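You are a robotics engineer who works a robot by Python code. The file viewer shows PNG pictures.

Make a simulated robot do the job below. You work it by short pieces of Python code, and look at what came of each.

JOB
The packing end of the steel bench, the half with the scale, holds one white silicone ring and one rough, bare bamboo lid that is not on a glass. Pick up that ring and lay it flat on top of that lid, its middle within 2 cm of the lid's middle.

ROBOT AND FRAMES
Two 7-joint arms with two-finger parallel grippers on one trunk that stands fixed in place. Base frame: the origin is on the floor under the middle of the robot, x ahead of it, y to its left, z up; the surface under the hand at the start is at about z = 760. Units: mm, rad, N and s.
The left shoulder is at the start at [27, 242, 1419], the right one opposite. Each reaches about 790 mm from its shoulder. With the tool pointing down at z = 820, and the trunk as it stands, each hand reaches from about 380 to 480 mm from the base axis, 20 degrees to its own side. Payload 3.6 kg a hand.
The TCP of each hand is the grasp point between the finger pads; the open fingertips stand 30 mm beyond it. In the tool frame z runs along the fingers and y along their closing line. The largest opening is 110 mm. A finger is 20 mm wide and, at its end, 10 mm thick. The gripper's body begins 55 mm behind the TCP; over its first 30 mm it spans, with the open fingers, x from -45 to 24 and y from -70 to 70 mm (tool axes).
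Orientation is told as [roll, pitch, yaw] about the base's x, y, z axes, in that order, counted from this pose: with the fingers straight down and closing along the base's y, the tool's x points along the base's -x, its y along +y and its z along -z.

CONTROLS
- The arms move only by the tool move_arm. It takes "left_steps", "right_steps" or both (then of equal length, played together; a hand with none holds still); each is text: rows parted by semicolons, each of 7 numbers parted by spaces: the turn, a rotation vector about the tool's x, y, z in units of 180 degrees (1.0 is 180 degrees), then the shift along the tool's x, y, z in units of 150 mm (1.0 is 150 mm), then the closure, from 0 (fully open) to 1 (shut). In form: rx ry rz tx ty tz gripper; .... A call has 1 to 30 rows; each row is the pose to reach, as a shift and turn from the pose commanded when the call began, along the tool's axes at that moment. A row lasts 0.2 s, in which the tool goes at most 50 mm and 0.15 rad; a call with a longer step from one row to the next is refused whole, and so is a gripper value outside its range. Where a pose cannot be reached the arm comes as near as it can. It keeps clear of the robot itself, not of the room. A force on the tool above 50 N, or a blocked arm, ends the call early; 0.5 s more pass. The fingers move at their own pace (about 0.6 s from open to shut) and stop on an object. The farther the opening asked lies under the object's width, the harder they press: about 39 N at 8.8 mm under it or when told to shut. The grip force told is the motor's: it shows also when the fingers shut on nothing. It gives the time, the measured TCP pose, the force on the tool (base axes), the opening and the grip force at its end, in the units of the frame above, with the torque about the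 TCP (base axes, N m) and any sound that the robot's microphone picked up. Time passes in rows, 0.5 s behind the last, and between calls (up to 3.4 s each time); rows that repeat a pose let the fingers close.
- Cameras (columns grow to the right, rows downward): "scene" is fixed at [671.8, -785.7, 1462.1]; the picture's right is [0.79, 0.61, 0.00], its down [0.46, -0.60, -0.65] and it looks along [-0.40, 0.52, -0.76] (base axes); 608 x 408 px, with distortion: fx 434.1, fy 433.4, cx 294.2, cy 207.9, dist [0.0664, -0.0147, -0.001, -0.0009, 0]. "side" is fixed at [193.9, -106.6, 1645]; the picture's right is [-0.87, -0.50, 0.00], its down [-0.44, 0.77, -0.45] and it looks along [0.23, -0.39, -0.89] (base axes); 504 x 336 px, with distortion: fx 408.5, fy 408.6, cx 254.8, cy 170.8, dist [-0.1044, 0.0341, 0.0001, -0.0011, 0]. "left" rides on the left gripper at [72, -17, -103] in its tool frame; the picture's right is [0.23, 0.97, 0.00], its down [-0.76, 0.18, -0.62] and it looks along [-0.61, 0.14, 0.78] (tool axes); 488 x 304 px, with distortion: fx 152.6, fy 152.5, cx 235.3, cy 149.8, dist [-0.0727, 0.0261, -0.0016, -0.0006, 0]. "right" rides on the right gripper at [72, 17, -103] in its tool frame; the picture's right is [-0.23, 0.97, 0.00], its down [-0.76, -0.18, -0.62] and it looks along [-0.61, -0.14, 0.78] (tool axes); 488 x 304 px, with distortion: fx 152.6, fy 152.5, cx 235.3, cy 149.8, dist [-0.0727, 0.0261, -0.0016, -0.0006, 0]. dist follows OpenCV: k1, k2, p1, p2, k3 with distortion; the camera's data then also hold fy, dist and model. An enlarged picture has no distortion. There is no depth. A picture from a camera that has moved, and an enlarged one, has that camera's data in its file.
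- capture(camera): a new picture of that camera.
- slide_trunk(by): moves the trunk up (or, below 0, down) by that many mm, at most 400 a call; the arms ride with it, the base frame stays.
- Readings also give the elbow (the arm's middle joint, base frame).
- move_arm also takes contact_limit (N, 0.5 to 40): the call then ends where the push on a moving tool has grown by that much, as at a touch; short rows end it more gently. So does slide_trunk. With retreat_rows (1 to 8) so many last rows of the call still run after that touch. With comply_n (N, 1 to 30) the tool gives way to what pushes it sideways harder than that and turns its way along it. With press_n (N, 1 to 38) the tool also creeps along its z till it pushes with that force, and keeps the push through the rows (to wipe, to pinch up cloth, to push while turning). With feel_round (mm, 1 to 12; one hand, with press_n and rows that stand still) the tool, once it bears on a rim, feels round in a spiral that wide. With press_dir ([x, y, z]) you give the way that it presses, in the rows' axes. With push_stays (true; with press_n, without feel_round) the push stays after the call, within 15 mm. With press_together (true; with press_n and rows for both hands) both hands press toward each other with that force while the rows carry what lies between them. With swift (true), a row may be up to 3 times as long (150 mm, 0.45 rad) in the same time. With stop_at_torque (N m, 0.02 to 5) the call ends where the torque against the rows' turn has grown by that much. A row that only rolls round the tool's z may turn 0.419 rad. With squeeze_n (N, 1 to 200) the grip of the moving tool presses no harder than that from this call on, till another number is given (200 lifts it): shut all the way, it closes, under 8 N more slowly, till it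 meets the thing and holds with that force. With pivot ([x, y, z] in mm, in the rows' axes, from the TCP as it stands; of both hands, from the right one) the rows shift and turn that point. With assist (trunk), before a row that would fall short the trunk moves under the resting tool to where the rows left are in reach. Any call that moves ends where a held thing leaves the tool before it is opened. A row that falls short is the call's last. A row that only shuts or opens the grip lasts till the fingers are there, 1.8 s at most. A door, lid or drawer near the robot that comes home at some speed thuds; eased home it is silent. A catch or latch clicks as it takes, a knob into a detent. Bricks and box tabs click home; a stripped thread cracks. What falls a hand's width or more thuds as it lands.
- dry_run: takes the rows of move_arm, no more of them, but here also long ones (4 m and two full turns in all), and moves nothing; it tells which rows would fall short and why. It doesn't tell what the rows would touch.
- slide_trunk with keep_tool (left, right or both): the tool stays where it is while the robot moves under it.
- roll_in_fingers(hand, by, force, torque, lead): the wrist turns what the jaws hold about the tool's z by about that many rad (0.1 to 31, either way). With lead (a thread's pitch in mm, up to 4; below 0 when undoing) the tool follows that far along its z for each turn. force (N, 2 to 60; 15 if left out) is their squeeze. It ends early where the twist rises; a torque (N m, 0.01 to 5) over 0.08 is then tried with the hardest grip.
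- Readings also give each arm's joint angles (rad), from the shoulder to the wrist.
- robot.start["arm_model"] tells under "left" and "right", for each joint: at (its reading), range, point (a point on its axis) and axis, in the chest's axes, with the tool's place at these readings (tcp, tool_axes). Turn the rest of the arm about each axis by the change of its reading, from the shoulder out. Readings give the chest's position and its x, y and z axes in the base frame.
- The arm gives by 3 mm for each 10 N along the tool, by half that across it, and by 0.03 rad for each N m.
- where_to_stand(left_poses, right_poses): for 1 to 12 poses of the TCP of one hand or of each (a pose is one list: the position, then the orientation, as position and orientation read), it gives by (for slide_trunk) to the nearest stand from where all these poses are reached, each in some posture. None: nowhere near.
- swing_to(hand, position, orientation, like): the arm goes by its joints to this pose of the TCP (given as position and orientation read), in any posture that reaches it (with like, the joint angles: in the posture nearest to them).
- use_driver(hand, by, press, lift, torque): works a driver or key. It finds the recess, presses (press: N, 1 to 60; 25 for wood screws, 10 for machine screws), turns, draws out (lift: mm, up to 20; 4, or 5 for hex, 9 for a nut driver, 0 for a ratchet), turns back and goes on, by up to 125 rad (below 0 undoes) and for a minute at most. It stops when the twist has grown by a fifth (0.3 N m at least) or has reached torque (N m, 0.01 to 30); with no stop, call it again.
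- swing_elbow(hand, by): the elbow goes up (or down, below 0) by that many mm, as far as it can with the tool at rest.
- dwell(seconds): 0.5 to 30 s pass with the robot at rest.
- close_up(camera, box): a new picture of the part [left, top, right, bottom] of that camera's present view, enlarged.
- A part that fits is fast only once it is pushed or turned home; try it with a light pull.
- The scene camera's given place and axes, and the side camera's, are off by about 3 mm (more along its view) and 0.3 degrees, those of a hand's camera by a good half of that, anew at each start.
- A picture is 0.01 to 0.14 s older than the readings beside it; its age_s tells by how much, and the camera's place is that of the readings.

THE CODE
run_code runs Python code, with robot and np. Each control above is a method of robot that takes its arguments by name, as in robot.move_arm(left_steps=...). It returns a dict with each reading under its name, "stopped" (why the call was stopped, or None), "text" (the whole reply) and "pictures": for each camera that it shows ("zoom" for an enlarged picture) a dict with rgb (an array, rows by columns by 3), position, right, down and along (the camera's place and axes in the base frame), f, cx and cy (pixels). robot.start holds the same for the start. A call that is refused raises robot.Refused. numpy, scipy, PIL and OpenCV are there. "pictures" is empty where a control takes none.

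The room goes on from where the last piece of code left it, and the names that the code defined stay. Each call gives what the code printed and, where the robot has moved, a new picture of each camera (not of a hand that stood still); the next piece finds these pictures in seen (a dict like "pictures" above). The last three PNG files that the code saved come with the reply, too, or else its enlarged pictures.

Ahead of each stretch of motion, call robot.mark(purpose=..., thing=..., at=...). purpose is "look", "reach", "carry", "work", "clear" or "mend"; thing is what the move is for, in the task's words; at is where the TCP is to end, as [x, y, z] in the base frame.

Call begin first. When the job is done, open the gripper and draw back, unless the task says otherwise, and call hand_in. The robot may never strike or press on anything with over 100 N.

Request:
begin()

```text
The code runs in /workdir/runs/start0.
t: 0.0
left_position: [279.8, -54.7, 1004.6]
left_orientation: [0.0, -0.001, -0.001]
left_contact_force: [0.1, -0.1, 0.8]
left_ft_torque: [0.02, 0.03, -0.01]
left_finger_gap: 109.8
left_grip_force: 0.2
left_joint angles: [0.33, -0.091, -1.0, 1.656, 1.157, -2.431, 1.991]
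left_elbow: [136.4, 188.4, 1130.1]
right_position: [280.3, -427.2, 1061.4]
right_orientation: [0.001, 0.0, 0.0]
right_contact_force: [0.7, 0.7, 0.8]
right_ft_torque: [-0.03, -0.02, 0.0]
right_finger_gap: 109.9
right_grip_force: 0.0
right_joint angles: [-0.147, 1.464, -0.354, 2.077, 1.6, -1.396, 0.986]
right_elbow: [45.4, -550.5, 1368.7]
trunk travel left (down, up): [-533.0, 230.0]
chest position: [7.3, -1.4, 1419.2]
chest axes: [[0.9998, -0.0002, -0.0188], [0.0002, 1.0, 0.0003], [0.0188, -0.0003, 0.9998]]
at 0 s; pictures: scene, right, left, side
```

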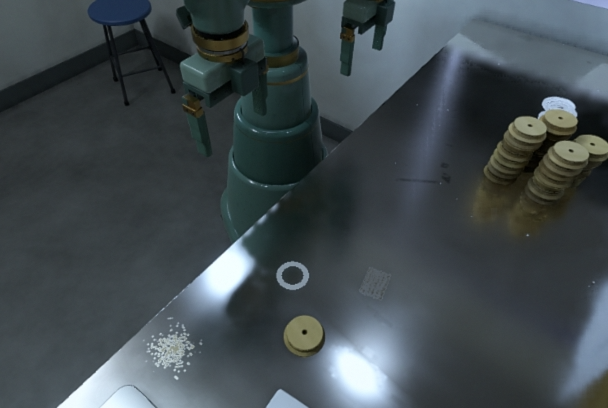

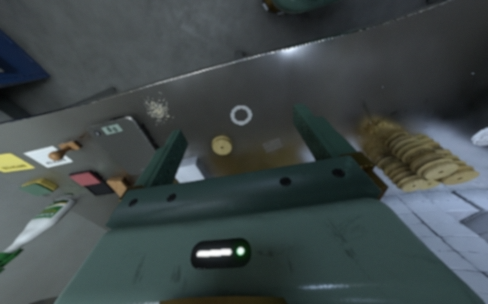

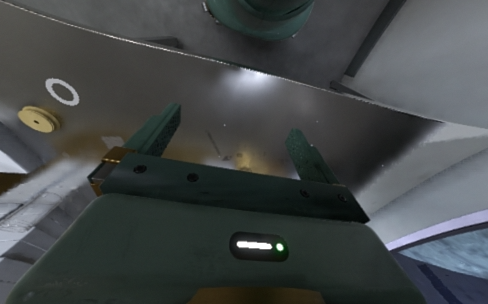

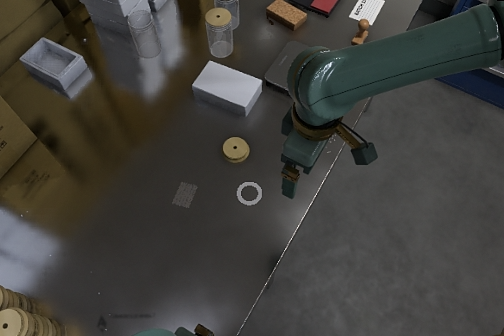

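```python
from PIL import Image
import cv2
print(robot.start.keys())
for k,p in robot.start['pictures'].items():
    print(k,{a:(b if a!='rgb' else b.shape) for a,b in p.items()})
z1=robot.close_up(camera='scene',box=[250,250,350,370]);print(z1['text'])
z2=robot.close_up(camera='side',box=[200,125,290,215]);print(z2['text'])
z3=robot.close_up(camera='right',box=[200,95,270,165]);print(z3['text'])
for z in (z1,z2,z3):
    print({a:(b if a!='rgb' else b.shape) for a,b in z['pictures']['zoom'].items()})
print(robot.start['arm_model'])
```

```text
dict_keys(['stopped', 'text', 't', 'left_position', 'left_orientation', 'left_contact_force', 'left_ft_torque', 'left_finger_gap', 'left_grip_force', 'left_joint angles', 'left_elbow', 'right_position', 'right_orientation', 'right_contact_force', 'right_ft_torque', 'right_finger_gap', 'right_grip_force', 'right_joint angles', 'right_elbow', 'trunk travel left (down, up)', 'chest position', 'chest axes', 'pictures', 'arm_model'])
scene {'position': array([ 671.8, -785.7, 1462.1]), 'right': array([0.7933, 0.6088, 0.    ]), 'down': array([ 0.461 , -0.6006, -0.6533]), 'along': array([-0.3977,  0.5183, -0.7571]), 'f': 434.1, 'cx': 294.2, 'cy': 207.9, 'fy': 433.4, 'dist': array([ 0.0664, -0.0147, -0.001 , -0.0009,  0.    ]), 'model': 'radial', 'age_s': 0.14, 'rgb': (408, 608, 3)}
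right {'position': array([ 207.1, -409.9, 1165. ]), 'right': array([0.228 , 0.9737, 0.    ]), 'down': array([ 0.7614, -0.1784,  0.6234]), 'along': array([ 0.6069, -0.1422, -0.7819]), 'f': 152.6, 'cx': 235.3, 'cy': 149.8, 'fy': 152.5, 'dist': array([-0.0727,  0.0261, -0.0016, -0.0006,  0.    ]), 'model': 'radial', 'age_s': 0.11, 'rgb': (304, 488, 3)}
left {'position': array([ 206.5,  -70.7, 1108.2]), 'right': array([-2.270e-01,  9.739e-01, -4.000e-04]), 'down': array([0.7607, 0.1776, 0.6243]), 'along': array([ 0.6081,  0.1415, -0.7811]), 'f': 152.6, 'cx': 235.3, 'cy': 149.8, 'fy': 152.5, 'dist': array([-0.0727,  0.0261, -0.0016, -0.0006,  0.    ]), 'model': 'radial', 'age_s': 0.127, 'rgb': (304, 488, 3)}
side {'position': array([ 193.9, -106.6, 1645. ]), 'right': array([-0.8667, -0.4989,  0.    ]), 'down': array([-0.4445,  0.7721, -0.4542]), 'along': array([ 0.2266, -0.3937, -0.8909]), 'f': 408.5, 'cx': 254.8, 'cy': 170.8, 'fy': 408.6, 'dist': array([-1.044e-01,  3.410e-02,  1.000e-04, -1.100e-03,  0.000e+00]), 'model': 'radial', 'age_s': 0.133, 'rgb': (336, 504, 3)}
3.44 times; it has an f, cx and cy of its own
3.68 times; it has an f, cx and cy of its own
4.35 times; it has an f, cx and cy of its own
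{'position': array([ 671.8, -785.7, 1462.1]), 'right': array([0.7933, 0.6088, 0.    ]), 'down': array([ 0.461 , -0.6006, -0.6533]), 'along': array([-0.3977,  0.5183, -0.7571]), 'f': 1493.5, 'cx': 283.8, 'cy': -144.9, 'age_s': 0.14, 'rgb': (410, 608, 3)}
{'position': array([ 193.9, -106.6, 1645. ]), 'right': array([-0.8667, -0.4989,  0.    ]), 'down': array([-0.4445,  0.7721, -0.4542]), 'along': array([ 0.2266, -0.3937, -0.8909]), 'f': 1502.2, 'cx': 288.0, 'cy': 168.8, 'age_s': 0.133, 'rgb': (332, 504, 3)}
{'position': array([ 207.1, -409.9, 1165. ]), 'right': array([0.228 , 0.9737, 0.    ]), 'down': array([ 0.7614, -0.1784,  0.6234]), 'along': array([ 0.6069, -0.1422, -0.7819]), 'f': 664.5, 'cx': 245.1, 'cy': 241.3, 'age_s': 0.11, 'rgb': (308, 488, 3)}
{'left': {'at': [0.32917, -0.09023, -0.9992, 1.65684, 1.15646, -2.43072, 1.99177], 'range': [[-1.15192, 2.96706], [-0.40143, 2.56563], [-2.56563, 2.56563], [0.03491, 2.51327], [-2.86234, 2.86234], [-2.86234, 2.86234], [-3.00197, 3.00197]], 'point': [[19.7, 174.0, 0.2], [19.7, 242.1, 0.2], [49.8, 233.6, -88.0], [134.4, 189.5, -286.6], [187.1, 108.5, -283.3], [276.8, -53.4, -219.2], [277.8, -53.4, -274.2]], 'axis': [[0.0, -1.0, 0.0003], [0.9463, 0.0001, 0.3234], [-0.3221, 0.0903, 0.9424], [-0.8116, -0.5388, -0.2258], [-0.4579, 0.8267, -0.3269], [-0.7995, 0.3541, 0.4852], [-0.0188, 0.0003, 0.9998]], 'slides': [False, False, False, False, False, False, False], 'tcp': [280.4, -53.4, -409.2], 'tool_axes': [[-0.9998, 0.0002, -0.0188], [0.0002, 1.0, -0.0002], [0.0188, -0.0003, -0.9998]]}, 'right': {'at': [-0.14661, 1.46416, -0.35343, 2.07677, 1.60082, -1.39557, 0.98681], 'range': [[-1.15192, 2.96706], [-0.40143, 2.56563], [-2.56563, 2.56563], [0.03491, 2.51327], [-2.86234, 2.86234], [-2.86234, 2.86234], [-3.00197, 3.00197]], 'point':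 [[19.7, -173.3, 0.3], [19.7, -241.4, 0.3], [18.2, -334.4, -9.5], [40.4, -550.5, -46.4], [123.9, -528.0, -89.6], [275.7, -427.3, -161.4], [276.8, -427.3, -216.4]], 'axis': [[0.0, -1.0, 0.0003], [-0.9893, 0.0, 0.1459], [-0.0155, -0.9943, -0.1051], [0.4786, -0.0997, 0.8724], [0.7754, 0.5141, -0.3666], [0.732, -0.4776, -0.4859], [0.019, -0.001, -0.9998]], 'slides': [False, False, False, False, False, False, False], 'tcp': [279.4, -427.5, -351.4], 'tool_axes': [[-0.9998, -0.0004, -0.019], [-0.0004, 1.0, -0.001], [0.019, -0.001, -0.9998]]}}
at 0 s; pictures: 002_zoom.png, 003_zoom.png, 004_zoom.png
```

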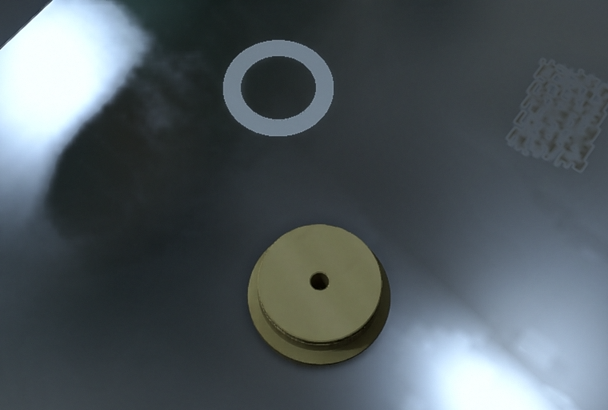

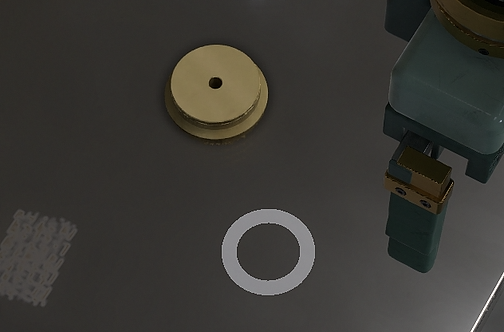

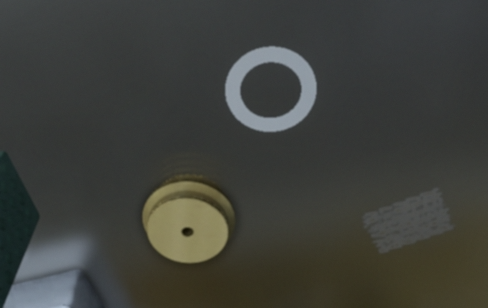

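```python
def ray(p,u,v):
    if 'dist' in p and p.get('dist') is not None:
        K=np.array([[p['f'],0,p['cx']],[0,p.get('fy',p['f']),p['cy']],[0,0,1]])
        x,y=cv2.undistortPoints(np.array([[[u,v]]],float),K,np.array(p['dist']))[0,0]
    else:
        x,y=(u-p['cx'])/p['f'],(v-p['cy'])/p['f']
    d=p['along']+x*p['right']+y*p['down']
    return np.array(p['position']),d/np.linalg.norm(d)
def tri(rs):
    A=np.zeros((3,3));b=np.zeros(3)
    for o,d in rs:
        M=np.eye(3)-np.outer(d,d);A+=M;b+=M@o
    X=np.linalg.solve(A,b)
    return X,[np.linalg.norm(np.cross(X-o,d)) for o,d in rs]
def onz(p,u,v,z):
    o,d=ray(p,u,v);return o+d*(z-o[2])/d[2]
Z=[z['pictures']['zoom'] for z in (z1,z2,z3)]
print(tri([ray(Z[0],278.5,88),ray(Z[1],268,252),ray(Z[2],271,89)]))
print(tri([ray(Z[0],319,281),ray(Z[1],215.5,83),ray(Z[2],187.5,231.5)]))
print(tri([ray(Z[0],278.5,88),ray(Z[1],268,252)]))
print(tri([ray(Z[0],319,281),ray(Z[1],215.5,83)]))
a=robot.close_up(camera='scene',box=[268,255,318,295])['pictures']['zoom']
b=robot.close_up(camera='side',box=[227,176,272,211])['pictures']['zoom']
c=robot.close_up(camera='left',box=[10,68,100,142])['pictures']['zoom']
for p in (a,b,c): print(p['f'],p['cx'],p['cy'])
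```

```text
(array([ 401.4810048 , -438.97098183,  757.38180456]), [np.float64(0.6625210465160393), np.float64(1.387170931633063), np.float64(1.149962116826034)])
(array([ 490.77756286, -521.87543355,  774.31335987]), [np.float64(0.6096493466694679), np.float64(1.6191279448151812), np.float64(1.5480313020709775)])
(array([ 401.49092749, -439.64355752,  757.48074935]), [np.float64(0.8928797696852285), np.float64(0.8928797696852845)])
(array([ 490.50868425, -522.66449638,  774.04643512]), [np.float64(0.919090136777144), np.float64(0.9190901367770571)])
4447.4 315.9 -482.7
3868.7 302.3 -49.2
602.4 979.4 337.6
at 0 s; pictures: 005_zoom.png, 006_zoom.png, 007_zoom.png
```

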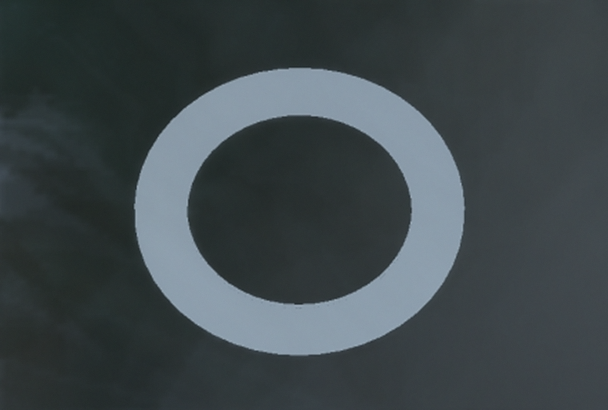

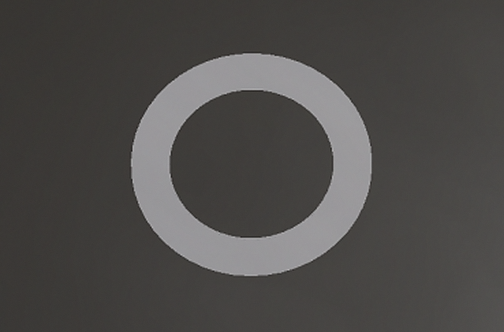

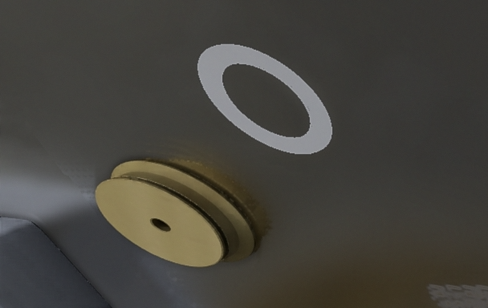

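```python
from scipy.optimize import least_squares
def contours(p,thr=None):
    g=cv2.cvtColor(p['rgb'],cv2.COLOR_RGB2GRAY)
    t,m=cv2.threshold(g,0 if thr is None else thr,255,cv2.THRESH_BINARY+(cv2.THRESH_OTSU if thr is None else 0))
    cs,h=cv2.findContours(m,cv2.RETR_CCOMP,cv2.CHAIN_APPROX_NONE)
    best=None
    for i,cc in enumerate(cs):
        if h[0][i][3]>=0 and (best is None or cv2.contourArea(cc)>cv2.contourArea(cs[best])): best=i
    return cs[h[0][best][3]][:,0,:],cs[best][:,0,:]
def fitc(P):
    A=np.c_[2*P[:,:2],np.ones(len(P))];s=np.linalg.lstsq(A,(P[:,:2]**2).sum(1),rcond=None)[0]
    r=np.sqrt(s[2]+s[0]**2+s[1]**2);return s[:2],r,np.std(np.linalg.norm(P[:,:2]-s[:2],axis=1))
for n,p,t in (('scene',a,None),('side',b,None),('left',c,115),('right',Z[2],110)):
    for cc in contours(p,t):
        P=np.array([onz(p,u,v,757.4) for u,v in cc])
        print(n,fitc(P),cv2.fitEllipse(P[:,:2].astype(np.float32)))
l1=robot.close_up(camera='scene',box=[274,310,334,362])['pictures']['zoom']
l2=robot.close_up(camera='side',box=[213,132,258,168])['pictures']['zoom']
l3=robot.close_up(camera='side',box=[100,0,400,200])['pictures']['zoom']
```

```text
scene (array([ 401.63106484, -438.67845516]), np.float64(30.606268387035723), np.float64(0.15575922162117628)) ((401.6297912597656, -438.6769714355469), (60.81824493408203, 61.57136917114258), 37.9597282409668)
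scene (array([ 401.64053019, -438.71693396]), np.float64(20.529361040691978), np.float64(0.1268991946921098)) ((401.64105224609375, -438.7174377441406), (40.799644470214844, 41.34844970703125), 128.3694610595703)
side (array([ 401.05854377, -440.82501385]), np.float64(30.211406081932083), np.float64(0.1281515170082133)) ((401.0590515136719, -440.82550048828125), (60.1685791015625, 60.66538619995117), 32.50319290161133)
side (array([ 401.04051408, -440.78067142]), np.float64(20.48056568892515), np.float64(0.11218053025396095)) ((401.0401611328125, -440.78021240234375), (40.74982452392578, 41.18779373168945), 120.58647918701172)
left (array([ 404.49799005, -440.44055076]), np.float64(30.515699210905645), np.float64(0.33059507369362323)) ((404.49005126953125, -440.4488830566406), (60.18083953857422, 61.75520706176758), 28.354928970336914)
left (array([ 404.47855885, -440.34960712]), np.float64(20.388752379899636), np.float64(0.25907475725502943)) ((404.4828796386719, -440.3520812988281), (40.33112716674805, 41.26887130737305), 106.44707489013672)
right (array([ 402.5584397 , -438.51572425]), np.float64(30.199247001135106), np.float64(0.23172152732084142)) ((402.56121826171875, -438.5157165527344), (60.06746292114258, 60.723052978515625), 86.5342788696289)
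right (array([ 402.5354273 , -438.45309295]), np.float64(20.547875502559478), np.float64(0.2280623712711046)) ((402.53350830078125, -438.4533996582031), (40.800071716308594, 41.42456817626953), 176.91635131835938)
at 0 s; pictures: 008_zoom.png, 009_zoom.png, 010_zoom.png
```

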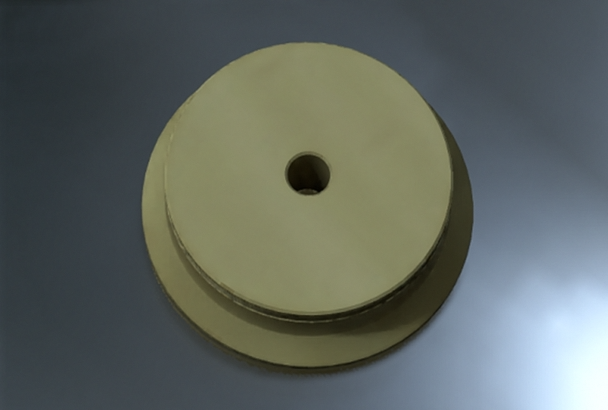

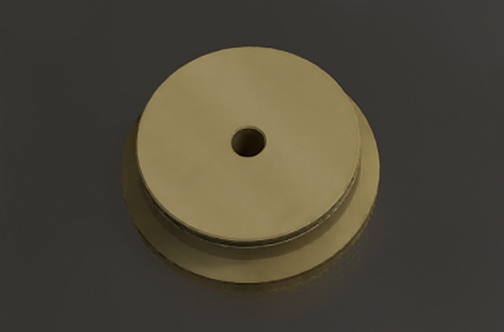

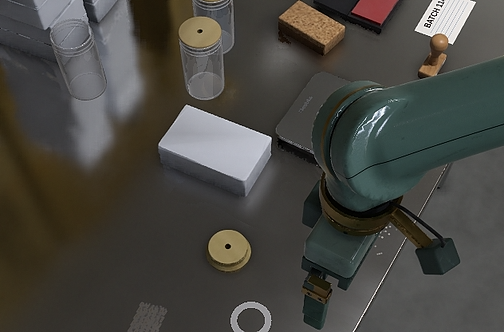

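```python
S=robot.start['pictures']
print('edge',[onz(S['scene'],u,v,757).round() for u,v in ((60,405),(230,247),(350,137),(458,35))])
print('edge',[onz(S['side'],u,v,757).round() for u,v in ((238,334),(300,225),(370,100))])
print('box bottom',[onz(l3,u,v,757).round() for u,v in ((160,163),(245,196),(270,155))])
print('box top z790',[onz(l3,u,v,790).round() for u,v in ((158,146),(244,180),(272,137),(187,104))])
print('lid',tri([ray(l1,308,173),ray(l2,248.5,141)]))
for p,pts in ((l1,((165,190),(305,42),(451,175),(310,315),(200,88),(410,80))),(l2,((136,145),(250,47),(361,145),(248,241)))):
    print(fitc(np.array([onz(p,u,v,774.2) for u,v in pts])))
for yaw in (0,-0.4,-0.75,0.4):
    r=robot.where_to_stand(right_poses=[[402,-439,785,0,0,yaw],[402,-439,850,0,0,yaw],[491,-522,803,0,0,yaw],[491,-522,860,0,0,yaw]])
    print(yaw,r['text'])
g=robot.close_up(camera='scene',box=[160,40,300,170])
g2=robot.close_up(camera='right',box=[120,80,380,210])
g3=robot.close_up(camera='scene',box=[320,0,410,85])
```

```text
edge [array([ 261., -831.,  757.]), array([ 263., -462.,  757.]), array([270., -33., 757.]), array([272., 592., 757.])]
edge [array([ 262., -156.,  757.]), array([ 260., -430.,  757.]), array([ 256., -842.,  757.])]
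box bottom [array([ 677., -613.,  757.]), array([ 520., -626.,  757.]), array([ 526., -719.,  757.])]
box top z790 [array([ 681., -621.,  790.]), array([ 525., -632.,  790.]), array([ 529., -730.,  790.]), array([ 689., -720.,  790.])]
lid (array([ 490.56532979, -522.70144586,  774.72050991]), [np.float64(1.0154841197658844), np.float64(1.015484119766097)])
(array([ 491.55078715, -522.0777431 ]), np.float64(30.354854211031803), np.float64(0.25800794330907056))
(array([ 489.62302812, -523.08856716]), np.float64(30.093304595573237), np.float64(0.04883962408812234))
0 by: -400.0
-0.4 by: -400.0
-0.75 by: -400.0
0.4 by: -400.0
at 0 s; pictures: scene, side, 015_zoom.png, 016_zoom.png, 017_zoom.png
```

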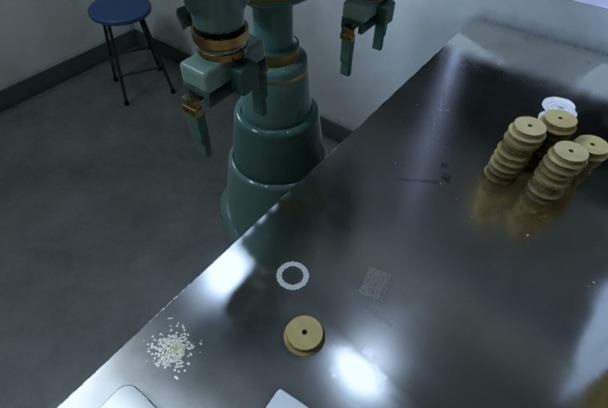

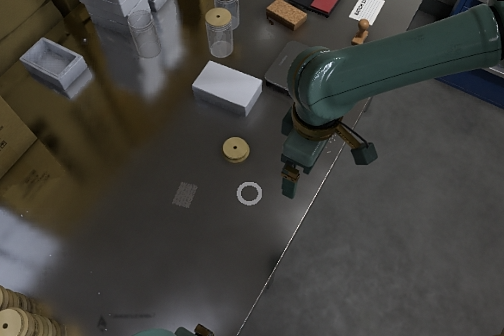

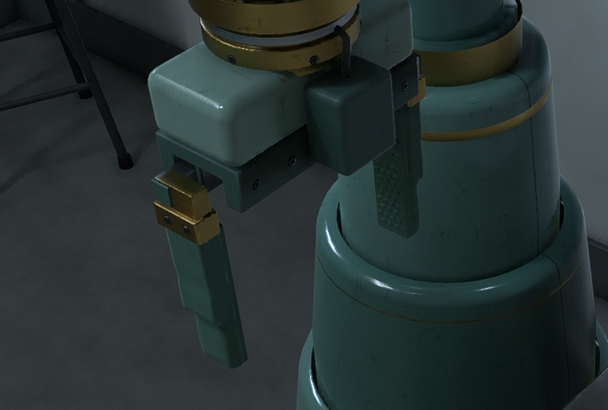

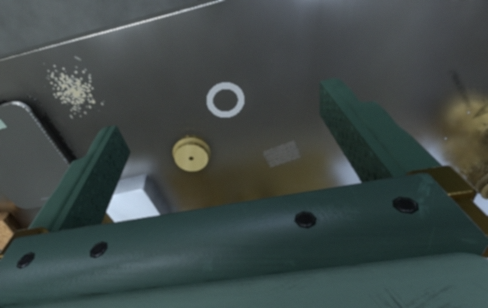

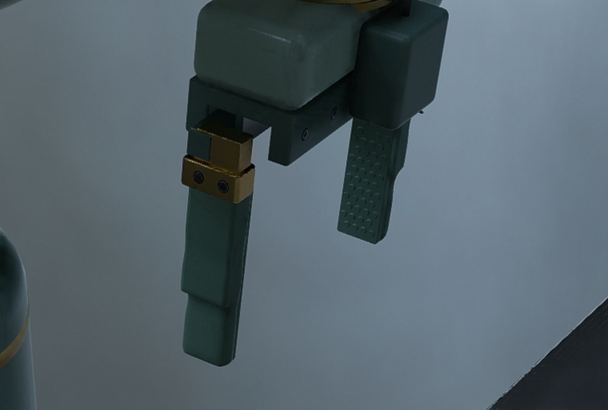

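```python
from scipy.spatial.transform import Rotation as Rot
AM=robot.start['arm_model']
R0=np.diag([-1.,1,-1])
def Rof(o): return Rot.from_euler('xyz',o).as_matrix()@R0
def fk(h,q,cp,ca):
    m=AM[h];T=np.eye(4);pts=[]
    for i in range(7):
        p=np.array(m['point'][i]);ax=np.array(m['axis'][i]);ax=ax/np.linalg.norm(ax)
        pts.append(T[:3,:3]@p+T[:3,3])
        R=Rot.from_rotvec(ax*(q[i]-m['at'][i])).as_matrix()
        A=np.eye(4);A[:3,:3]=R;A[:3,3]=p-R@p;T=T@A
    C=np.array(ca).T
    return C@(T[:3,:3]@np.array(m['tcp'])+T[:3,3])+cp, C@T[:3,:3]@np.array(m['tool_axes']).T,[C@p+cp for p in pts]
cp=np.array(robot.start['chest position']);ca=robot.start['chest axes']
qr=np.array(robot.start['right_joint angles']);ql=np.array(robot.start['left_joint angles'])
print(fk('right',qr,cp,ca)[:2])
def ik(h,q0,pos,ori,dz):
    lo,hi=np.array(AM[h]['range']).T
    def f(q):
        p,R,_=fk(h,q,cp+[0,0,dz],ca)
        return np.r_[p-pos,300*Rot.from_matrix(R@Rof(ori).T).as_rotvec(),1.0*(q-q0)]
    s=least_squares(f,np.clip(q0,lo+.051,hi-.051),bounds=(lo+.05,hi-.05))
    return s.x,np.linalg.norm(s.fun[:6]),fk(h,s.x,cp+[0,0,dz],ca)[2][3]
np.set_printoptions(precision=3,suppress=True,linewidth=160)
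for dz in (-120,-150,-180,-200,-250,-300,-400):
    for pos in ([402,-439,785],[491,-522,803]):
        print(dz,pos,*ik('right',qr,np.array(pos),[0,0,0],dz))
    print(dz,'left',*ik('left',ql,np.array(robot.start['left_position']),[0,0,0],dz))
def row(p0,o0,p,o,g):
    Ra=Rof(o0);Rb=Rof(o)
    rv=Rot.from_matrix(Ra.T@Rb).as_rotvec()/np.pi
    t=Ra.T@(np.array(p,float)-np.array(p0,float))/150
    return ' '.join('%.5f'%x for x in (*rv,*t,g))
p0=robot.start['right_position']
print(robot.dry_run(right_steps=row(p0,[0,0,0],[402,-439,785],[0,0,0],0))['text'])
print(robot.dry_run(right_steps=row(p0,[0,0,0],[491,-522,803],[0,0,0],0))['text'])
print(robot.where_to_stand(right_poses=[[402,-439,785,0,0,0]])['text'])
print(robot.where_to_stand(right_poses=[[491,-522,803,0,0,0]])['text'])
```

```text
(array([ 279.64124485, -428.87924471, 1062.23567996]), array([[-9.99955660e-01, -1.78904151e-03, -5.16781966e-04],
       [-1.76382638e-03,  9.99998138e-01, -1.36276695e-03],
       [ 5.18725987e-04, -1.35021835e-03, -9.99956748e-01]]))
-120 [402, -439, 785] [ 0.395  0.769 -0.622  1.167  1.323 -1.458  0.539] 0.013603609357699305 [ 135.703 -447.577 1088.361]
-120 [491, -522, 803] [ 0.916  0.519 -0.609  0.195  1.25  -1.28  -0.092] 16.85237029079285 [ 259.975 -383.18  1143.654]
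-120 left [ 0.924  0.033 -1.332  1.875  1.932 -2.484  2.621] 0.011310991763846897 [ 277.303  222.546 1111.452]
-150 [402, -439, 785] [ 0.384  0.827 -0.6    1.286  1.379 -1.547  0.621] 0.011201287697879663 [ 129.072 -461.271 1069.069]
-150 [491, -522, 803] [ 0.965  0.536 -0.64   0.2    1.294 -1.362 -0.064] 4.361305456639756 [ 265.445 -387.089 1126.024]
-150 left [ 1.056  0.035 -1.362  1.905  2.037 -2.432  2.669] 0.011150865384987083 [ 299.463  222.993 1115.334]
-180 [402, -439, 785] [ 0.382  0.881 -0.581  1.387  1.442 -1.63   0.697] 0.009733303785496916 [ 124.647 -473.302 1050.7  ]
-180 [491, -522, 803] [ 0.87   0.646 -0.612  0.522  1.359 -1.554  0.149] 0.0652468896251025 [ 237.565 -417.208 1086.151]
-180 left [ 1.175  0.033 -1.372  1.925  2.132 -2.389  2.701] 0.01101872979494335 [ 315.573  222.229 1118.36 ]
-200 [402, -439, 785] [ 0.387  0.916 -0.57   1.447  1.487 -1.683  0.744] 0.00913868744217955 [ 122.681 -480.566 1038.898]
-200 [491, -522, 803] [ 0.84   0.695 -0.594  0.657  1.399 -1.647  0.243] 0.043062946062594656 [ 226.341 -430.08  1066.326]
-200 left [ 1.248  0.03  -1.37   1.933  2.193 -2.366  2.715] 0.010957130764916776 [ 323.613  221.485 1119.875]
-250 [402, -439, 785] [ 0.417  0.997 -0.55   1.572  1.612 -1.809  0.856] 0.008766313331749017 [ 120.495 -496.463 1010.755]
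-250 [491, -522, 803] [ 0.826  0.779 -0.563  0.864  1.503 -1.837  0.411] 0.02673470278441108 [ 212.212 -450.856 1025.711]
-250 left [ 1.417  0.024 -1.347  1.932  2.339 -2.322  2.733] 0.010934261946914997 [ 336.06   219.742 1121.814]
-300 [402, -439, 785] [ 0.476  1.07  -0.543  1.666  1.75  -1.929  0.961] 0.009796936297880624 [ 121.275 -509.251  983.918]
-300 [491, -522, 803] [ 0.858  0.838 -0.549  0.988  1.617 -2.008  0.548] 0.02139379618986947 [ 207.231 -464.434  990.47 ]
-300 left [ 1.571  0.02  -1.31   1.904  2.481 -2.3    2.731] 0.011147492088771914 [ 339.581  218.761 1120.933]
-400 [402, -439, 785] [ 0.697  1.182 -0.585  1.77   2.065 -2.183  1.172] 0.015533886415249153 [ 129.276 -525.404  930.62 ]
-400 [491, -522, 803] [ 1.026  0.917 -0.595  1.1    1.887 -2.328  0.801] 0.019493297801780142 [ 211.182 -480.517  931.26 ]
-400 left [ 1.855  0.017 -1.24   1.765  2.762 -2.32   2.693] 0.012650246877311852 [ 325.937  218.349 1110.338]
right hand would fall short: row 1 (row 1: the arm is stretched; short by 11.0 mm and 0.0 rad; the last pose is in reach with the trunk moved by -100.0 mm; with assist the robot looks for a place from which the rows are in reach)
right hand would fall short: row 1 (row 1: the arm is stretched; short by 87.0 mm and 0.0 rad; the last pose is in reach with the trunk moved by -200.0 mm; with assist the robot looks for a place from which the rows are in reach)
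by: -200.0
by: -400.0
at 0 s; pictures: scene, side
```

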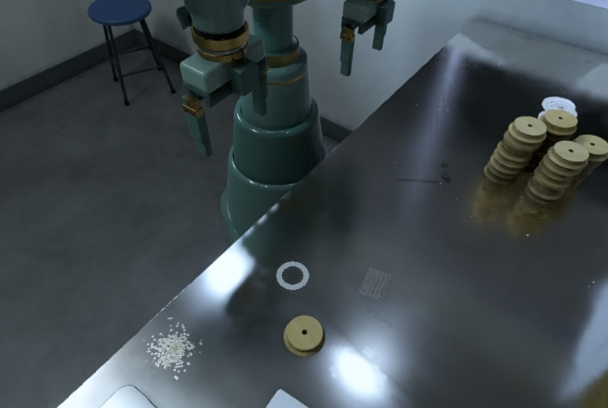

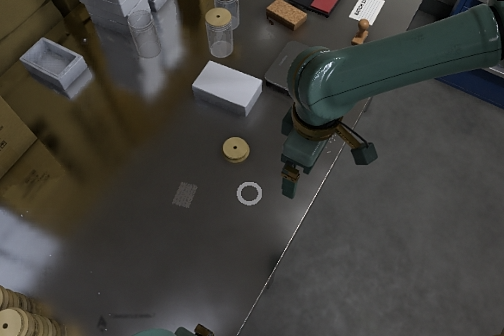

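```python
robot.mark(purpose='reach',thing='white silicone ring',at=[402,-439,787])
r=robot.slide_trunk(by=-210,keep_tool='left');print(r['text'])
def G(gap): return 1-gap/110.
def rows(p0,o0,pts,o,gs): return '; '.join(row(p0,o0,p,o,g) for p,g in zip(pts,gs))
def ease(n): 
    t=np.arange(1,n+1)/n;return 3*t**2-2*t**3
def bez(P,s):
    P=[np.array(p,float) for p in P]
    while len(P)>1: P=[(1-s)*P[i]+s*P[i+1] for i in range(len(P)-1)]
    return P[0]
if r['stopped'] is None:
    p0=np.array(r['right_position']);o0=r['right_orientation']
    tgt=np.array([402,-439,802.])
    ss=ease(7)
    pts=[bez([p0,[tgt[0],tgt[1],p0[2]],tgt],s) for s in ss]
    st=rows(p0,o0,pts,[0,0,0],[G(110-34*s) for s in ss])
    d=robot.dry_run(right_steps=st);print(d['text'])
    if 'short' not in d['text']:
        r=robot.move_arm(right_steps=st);print(r['text'])
```

```text
t: 0.9
left_position: [279.9, -54.7, 1004.8]
left_orientation: [0.0, -0.001, -0.001]
left_contact_force: [0.3, 0.6, 0.8]
left_ft_torque: [-0.03, -0.03, 0.01]
left_finger_gap: 109.8
left_grip_force: 0.0
left_joint angles: [0.325, -0.101, -0.984, 1.674, 1.182, -2.484, 2.019]
left_elbow: [133.5, 185.7, 1126.2]
left hand out of reach, approached as far as the arm can: row 1
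right_position: [280.5, -428.5, 1055.3]
right_orientation: [0.001, 0.0, 0.0]
right_contact_force: [-0.2, 0.1, 0.5]
right_ft_torque: [-0.02, 0.02, 0.01]
right_finger_gap: 109.9
right_grip_force: 0.2
right_joint angles: [-0.136, 1.466, -0.367, 2.077, 1.597, -1.389, 0.986]
right_elbow: [50.0, -551.0, 1368.7]
trunk travel left (down, up): [-525.0, 238.0]
chest position: [7.3, 0.3, 1411.6]
chest axes: [[0.9998, 0.0, -0.0204], [0.0, 1.0, 0.0002], [0.0204, -0.0002, 0.9998]]
every row is in reach
Traceback (most recent call last):
  File "code6", line 19, in <module>
    r=robot.move_arm(right_steps=st);print(r['text'])
Refused: row 4 steps farther than a row can; nothing moved
at 1 s; pictures: scene, right, side
```

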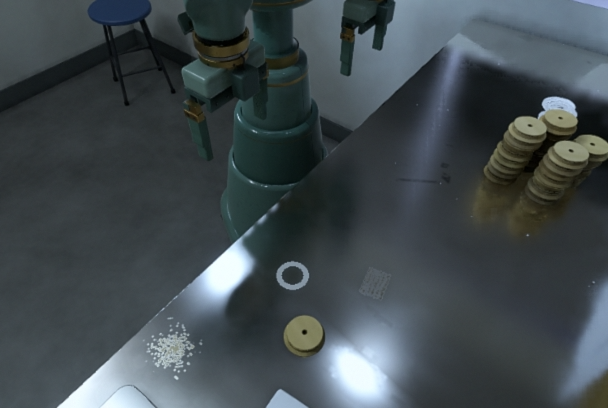

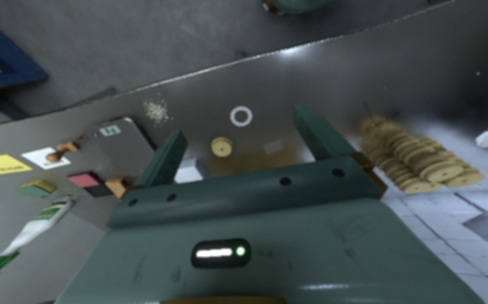

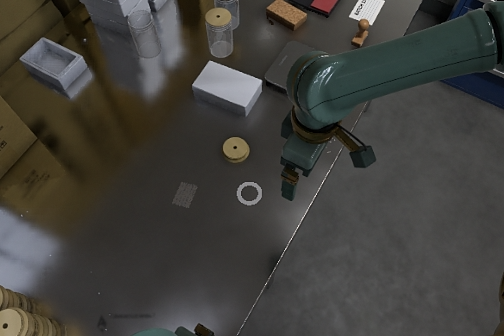

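```python
r=robot.slide_trunk(by=-190);print(r['text'])
if r['stopped'] is None and r['right_position'][2]<880:
    p0=np.array(r['right_position']);o0=r['right_orientation']
    tgt=np.array([402,-439,802.])
    ss=ease(7)
    pts=[bez([p0,[tgt[0],tgt[1],p0[2]],tgt],s) for s in ss]
    st=rows(p0,o0,pts,[0,0,0],[G(110-34*s) for s in ss])
    d=robot.dry_run(right_steps=st);print(d['text'])
    if 'short' not in d['text']:
        r=robot.move_arm(right_steps=st);print(r['text'])
```

```text
t: 3.8
left_position: [280.2, -54.1, 815.2]
left_orientation: [0.0, -0.001, -0.001]
left_contact_force: [-0.5, -0.9, 0.2]
left_ft_torque: [-0.01, -0.01, -0.01]
left_finger_gap: 109.8
left_grip_force: 0.0
left_joint angles: [0.361, -0.08, -1.042, 1.773, 1.218, -2.564, 2.14]
left_elbow: [149.9, 191.9, 921.8]
right_position: [279.8, -428.3, 864.3]
right_orientation: [-0.001, 0.002, 0.0]
right_contact_force: [0.9, 0.2, 0.1]
right_ft_torque: [0.01, 0.0, 0.0]
right_finger_gap: 109.9
right_grip_force: 0.1
right_joint angles: [-0.072, 1.677, -0.518, 2.176, 1.511, -1.101, 1.002]
right_elbow: [91.8, -553.4, 1232.8]
trunk travel left (down, up): [-335.0, 428.0]
chest position: [43.1, -0.5, 1221.5]
chest axes: [[0.993, 0.0, -0.1177], [0.0001, 1.0, 0.0002], [0.1177, -0.0002, 0.993]]
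every row is in reach
t: 5.8
left_position: [279.4, -53.7, 814.4]
left_orientation: [0.0, -0.001, -0.001]
left_contact_force: [-0.5, -0.4, 0.7]
left_ft_torque: [-0.02, 0.02, 0.02]
left_finger_gap: 109.8
left_grip_force: 0.0
left_joint angles: [0.361, -0.08, -1.042, 1.772, 1.216, -2.562, 2.138]
left_elbow: [149.9, 191.9, 921.8]
right_position: [401.4, -439.2, 801.9]
right_orientation: [0.003, -0.001, 0.001]
right_contact_force: [0.1, 0.4, 0.6]
right_ft_torque: [-0.03, 0.02, -0.01]
right_finger_gap: 75.0
right_grip_force: 0.0
right_joint angles: [0.346, 1.023, -0.496, 1.63, 1.527, -1.677, 0.815]
right_elbow: [128.5, -501.4, 1057.6]
right joints allow a turn about the tool's z of: [2.094, -3.84]
trunk travel left (down, up): [-335.0, 428.0]
chest position: [43.5, -0.5, 1221.4]
chest axes: [[0.993, 0.0001, -0.1181], [0.0, 1.0, 0.0003], [0.1181, -0.0003, 0.993]]
at 6 s; pictures: scene, right, left, side
```

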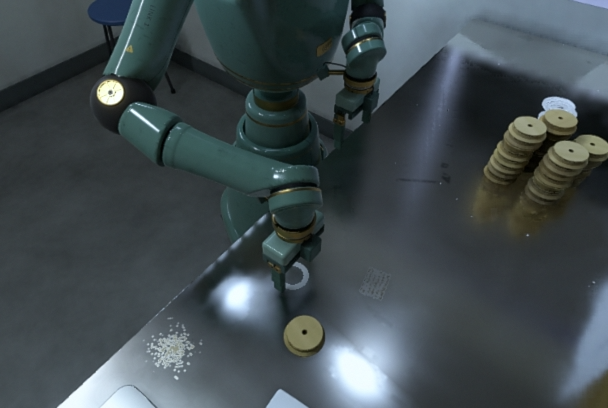

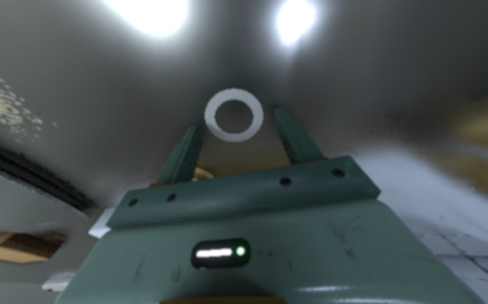

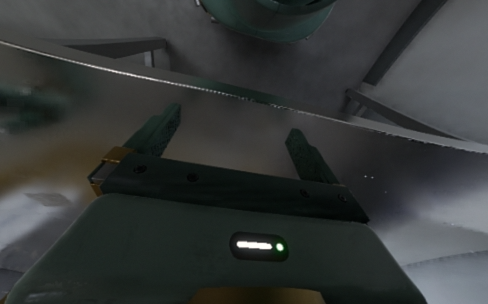

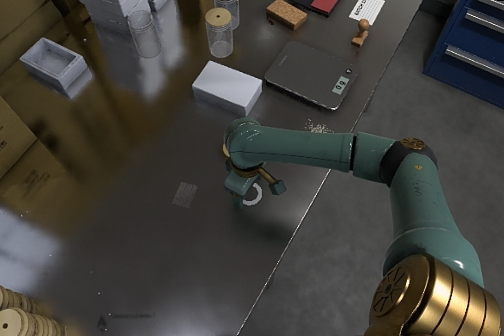

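```python
h=robot.close_up(camera='right',box=[180,80,300,155])['pictures']['zoom']
print({k:v for k,v in h.items() if k!='rgb'})
for z in (755,757.4,760):
    for cc in contours(h,125):
        P=np.array([onz(h,u,v,z) for u,v in cc])
        print(z,fitc(P),cv2.fitEllipse(P[:,:2].astype(np.float32)))
def proj(p,X):
    d=np.array(X,float)-p['position'];return np.array([p['cx']+p['f']*(d@p['right'])/(d@p['along']),p['cy']+p['f']*(d@p['down'])/(d@p['along'])])
s=robot.close_up(camera='scene',box=[255,245,335,305])['pictures']['zoom']
def overlay(p,r,name,sc=2):
    im=cv2.resize(p['rgb'],None,fx=sc,fy=sc,interpolation=cv2.INTER_CUBIC)
    R=Rof(r['right_orientation']);g=r['right_finger_gap']/2
    for sy in (-1,1):
        for sx in (-1,1):
            uv=proj(p,np.array(r['right_position'])+R@[10*sx,g*sy,30])
            cv2.circle(im,tuple(int(round(x)) for x in (uv+.5)*sc-.5),2,(255,0,0),-1)
    Image.fromarray(im).save(name)
overlay(h,r,'h.png');overlay(s,r,'s.png')
print(robot.dry_run(right_steps=row(r['right_position'],r['right_orientation'],[491,-522,803],[0,0,0],0.3))['text'])
```

```text
{'position': array([ 330.8, -423. ,  904.5]), 'right': array([0.228, 0.974, 0.004]), 'down': array([ 0.759, -0.181,  0.625]), 'along': array([ 0.609, -0.139, -0.78 ]), 'f': 606.5, 'cx': 224.2, 'cy': 285.5, 'age_s': 0.124}
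755 (array([ 401.868, -440.156]), np.float64(25.923255940328396), np.float64(4.532848433898717)) ((400.4382629394531, -439.7243347167969), (48.904701232910156, 57.317527770996094), 161.39195251464844)
755 (array([ 421.347, -423.18 ]), np.float64(0.3890972098135288), np.float64(0.07723510973642395)) ((421.3465576171875, -423.1798400878906), (0.598918080329895, 0.9814400672912598), 83.49956512451172)
757.4 (array([ 400.727, -439.88 ]), np.float64(25.50709664763808), np.float64(4.4600802985051)) ((399.3202819824219, -439.4558410644531), (48.119510650634766, 56.39741516113281), 161.39198303222656)
757.4 (array([ 419.893, -423.177]), np.float64(0.3828508330665292), np.float64(0.07599521499815401)) ((419.89300537109375, -423.1769714355469), (0.5893004536628723, 0.9656780362129211), 83.49393463134766)
760 (array([ 399.491, -439.582]), np.float64(25.05625741388955), np.float64(4.381248151828643)) ((398.1091613769531, -439.16497802734375), (47.268959045410156, 55.40060043334961), 161.39199829101562)
760 (array([ 418.318, -423.174]), np.float64(0.37608392528679724), np.float64(0.07465199569838081)) ((418.3182678222656, -423.173828125), (0.5789056420326233, 0.9485887289047241), 83.49224090576172)
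every row is in reach
at 6 s; pictures: scene, side, h.png, s.png
```

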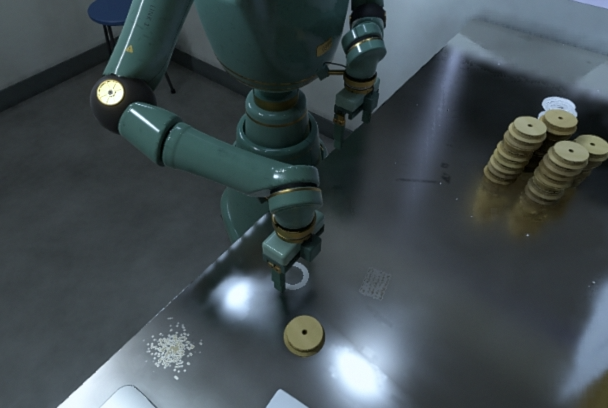

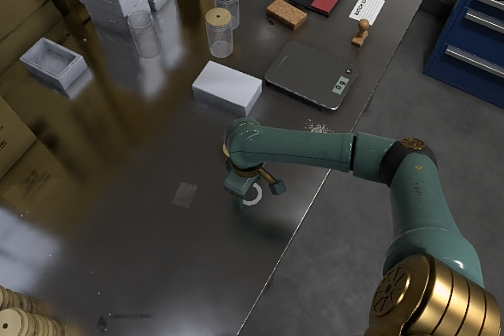

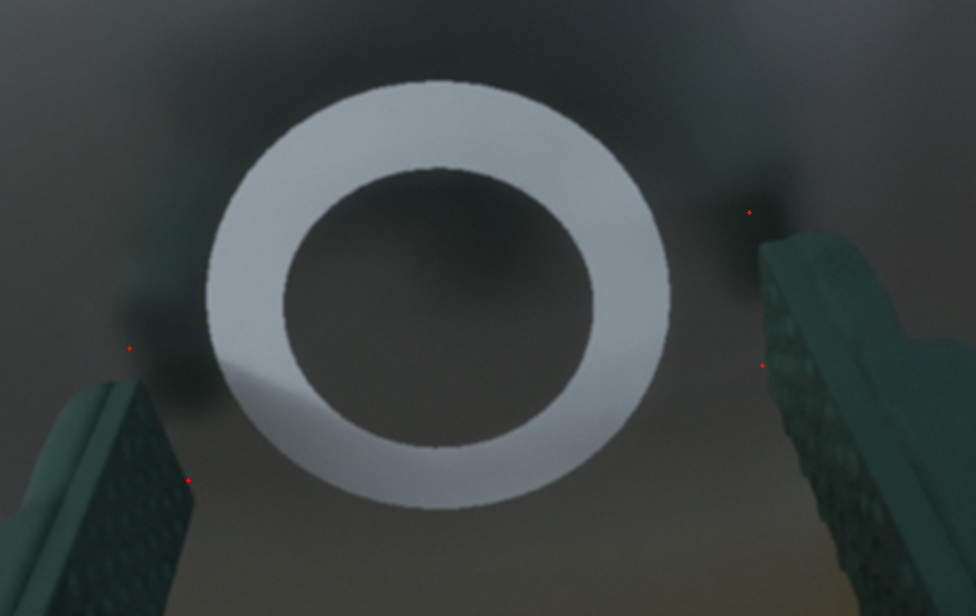

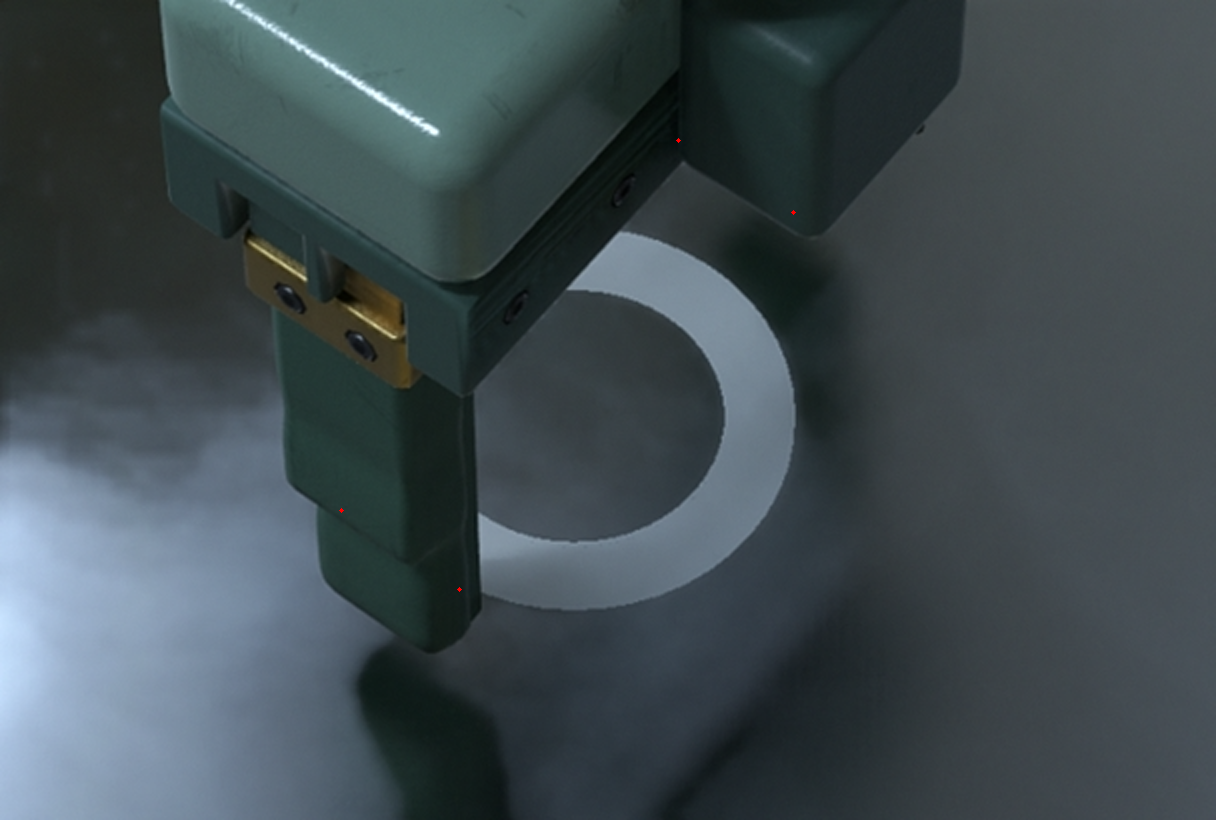

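```python
for z in (755,757.4,760):
    for cc in contours(h,88):
        P=np.array([onz(h,u,v,z) for u,v in cc])
        print(z,fitc(P),cv2.fitEllipse(P[:,:2].astype(np.float32)))
for z in (770,772,774):
    F=np.array([onz(h,u/2,v/2,z) for u,v in ((139,379),(195,498),(759,245))]);print(F)
print(onz(s,482/2,610/2,772))
```

```text
755 (array([ 404.57 , -440.916]), np.float64(31.031205234156328), np.float64(0.27330145913295134)) ((404.58050537109375, -440.9138488769531), (61.659454345703125, 62.4890022277832), 107.37935638427734)
755 (array([ 404.534, -441.046]), np.float64(20.84810628797191), np.float64(0.1130520136260985)) ((404.5315246582031, -441.04547119140625), (41.535736083984375, 41.870521545410156), 169.05967712402344)
757.4 (array([ 403.386, -440.629]), np.float64(30.533045417681866), np.float64(0.26891401095958584)) ((403.39605712890625, -440.62628173828125), (60.66960144042969, 61.485836029052734), 107.3792953491211)
757.4 (array([ 403.35 , -440.756]), np.float64(20.51342096964431), np.float64(0.11123713180200075)) ((403.347900390625, -440.7557678222656), (40.86893844604492, 41.19835662841797), 169.05972290039062)
760 (array([ 402.103, -440.317]), np.float64(29.99337228317671), np.float64(0.2641609421051054)) ((402.1129150390625, -440.3147277832031), (59.59726333618164, 60.39906692504883), 107.37937927246094)
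760 (array([ 402.068, -440.442]), np.float64(20.150845208110013), np.float64(0.10927100982589727)) ((402.06561279296875, -440.44195556640625), (40.146583557128906, 40.47017288208008), 169.05978393554688)
[[ 396.643 -477.795  770.   ]
 [ 415.549 -477.44   770.   ]
 [ 396.633 -400.449  770.   ]]
[[ 395.664 -476.98   772.   ]
 [ 414.289 -476.63   772.   ]
 [ 395.654 -400.784  772.   ]]
[[ 394.685 -476.165  774.   ]
 [ 413.029 -475.821  774.   ]
 [ 394.675 -401.12   774.   ]]
[ 416.031 -477.243  772.   ]
at 6 s; pictures: none, as the robot has not moved
```

```python
robot.mark(purpose='reach',thing='white silicone ring',at=[400,-441,787])
p0=np.array(r['right_position'])
dz=[4,8,10.5,12,13,14,15,16,17,18,19,20,21]
pts=[p0+[-1.6*min(1,d/8),-1.7*min(1,d/8),-d] for d in dz]
r=robot.move_arm(right_steps=rows(p0,[0.002,-0.001,0],pts,[0,0,0],[G(76)]*len(pts)),contact_limit=3);print(r['text'])
h2=robot.close_up(camera='right',box=[180,85,300,160])['pictures']['zoom']
```

```text
t: 7.6
left_position: [279.4, -53.6, 814.3]
left_orientation: [0.0, -0.001, -0.001]
left_contact_force: [0.5, 0.0, -0.1]
left_ft_torque: [0.01, 0.01, -0.01]
left_finger_gap: 109.8
left_grip_force: 0.2
left_joint angles: [0.361, -0.079, -1.042, 1.772, 1.216, -2.562, 2.138]
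left_elbow: [149.9, 191.9, 921.8]
right_position: [402.4, -439.3, 791.2]
right_orientation: [0.001, -0.001, 0.001]
right_contact_force: [-0.2, -0.5, -0.3]
right_ft_torque: [-0.03, -0.03, 0.05]
right_finger_gap: 75.0
right_grip_force: 0.0
right_joint angles: [0.335, 1.007, -0.501, 1.606, 1.499, -1.648, 0.791]
right_elbow: [127.9, -499.3, 1052.3]
right joints allow a turn about the tool's z of: [2.269, -3.665]
trunk travel left (down, up): [-335.0, 428.0]
chest position: [43.6, -0.4, 1221.3]
chest axes: [[0.993, 0.0, -0.1182], [0.0, 1.0, 0.0002], [0.1182, -0.0002, 0.993]]
stopped in row 6 (right hand): the force on the tool changed by as much as was asked; the commanded pose now lies on the row's line, as far along as the tool got
at 8 s; pictures: scene, right, side, 037_zoom.png
```

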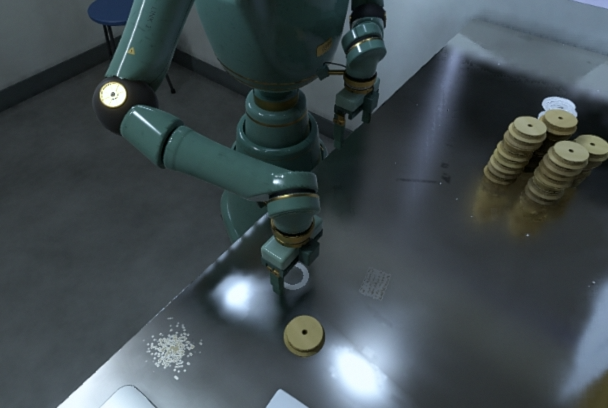

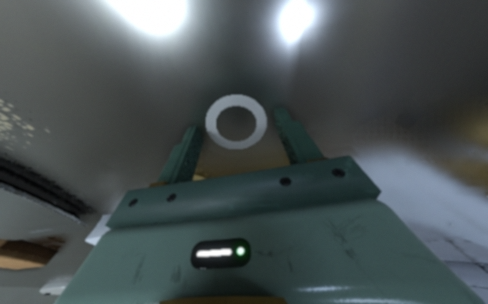

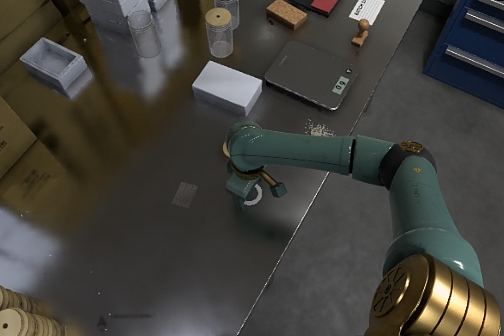

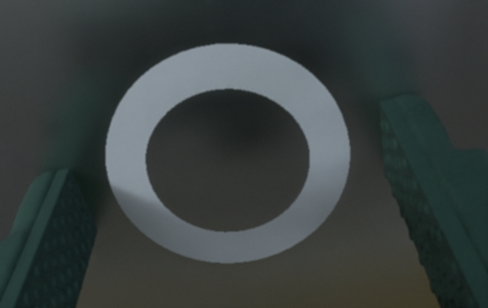

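```python
s2=robot.close_up(camera='scene',box=[262,275,302,305])['pictures']['zoom']
h3=robot.close_up(camera='right',box=[180,108,225,143])['pictures']['zoom']
h4=robot.close_up(camera='right',box=[255,92,300,127])['pictures']['zoom']
for z in (757.4,760,762):
    for cc in contours(h2,80):
        P=np.array([onz(h2,u,v,z) for u,v in cc]);print(z,fitc(P))
    print(np.array([onz(h2,u,v,z) for u,v in ((69.5,169.5),(97.5,229),(379.5,102))]))
```

```text
757.4 (array([ 402.872, -439.121]), np.float64(30.558559738713036), np.float64(0.1372965555195113))
757.4 (array([ 402.762, -439.124]), np.float64(20.41557898042829), np.float64(0.11600876562429861))
[[ 394.555 -478.078  757.4  ]
 [ 413.475 -477.732  757.4  ]
 [ 394.444 -400.637  757.4  ]]
760 (array([ 401.442, -438.808]), np.float64(29.96915131645351), np.float64(0.13464840237150746))
760 (array([ 401.334, -438.811]), np.float64(20.02180668555148), np.float64(0.11377120783036078))
[[ 393.285 -477.014  760.   ]
 [ 411.84  -476.674  760.   ]
 [ 393.176 -401.066  760.   ]]
762 (array([ 400.341, -438.568]), np.float64(29.51576022241032), np.float64(0.13261136148842761))
762 (array([ 400.235, -438.57 ]), np.float64(19.718904920268724), np.float64(0.11205000952733236))
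[[ 392.308 -476.195  762.   ]
 [ 410.583 -475.861  762.   ]
 [ 392.2   -401.397  762.   ]]
at 8 s; pictures: 039_zoom.png, 040_zoom.png, 041_zoom.png
```

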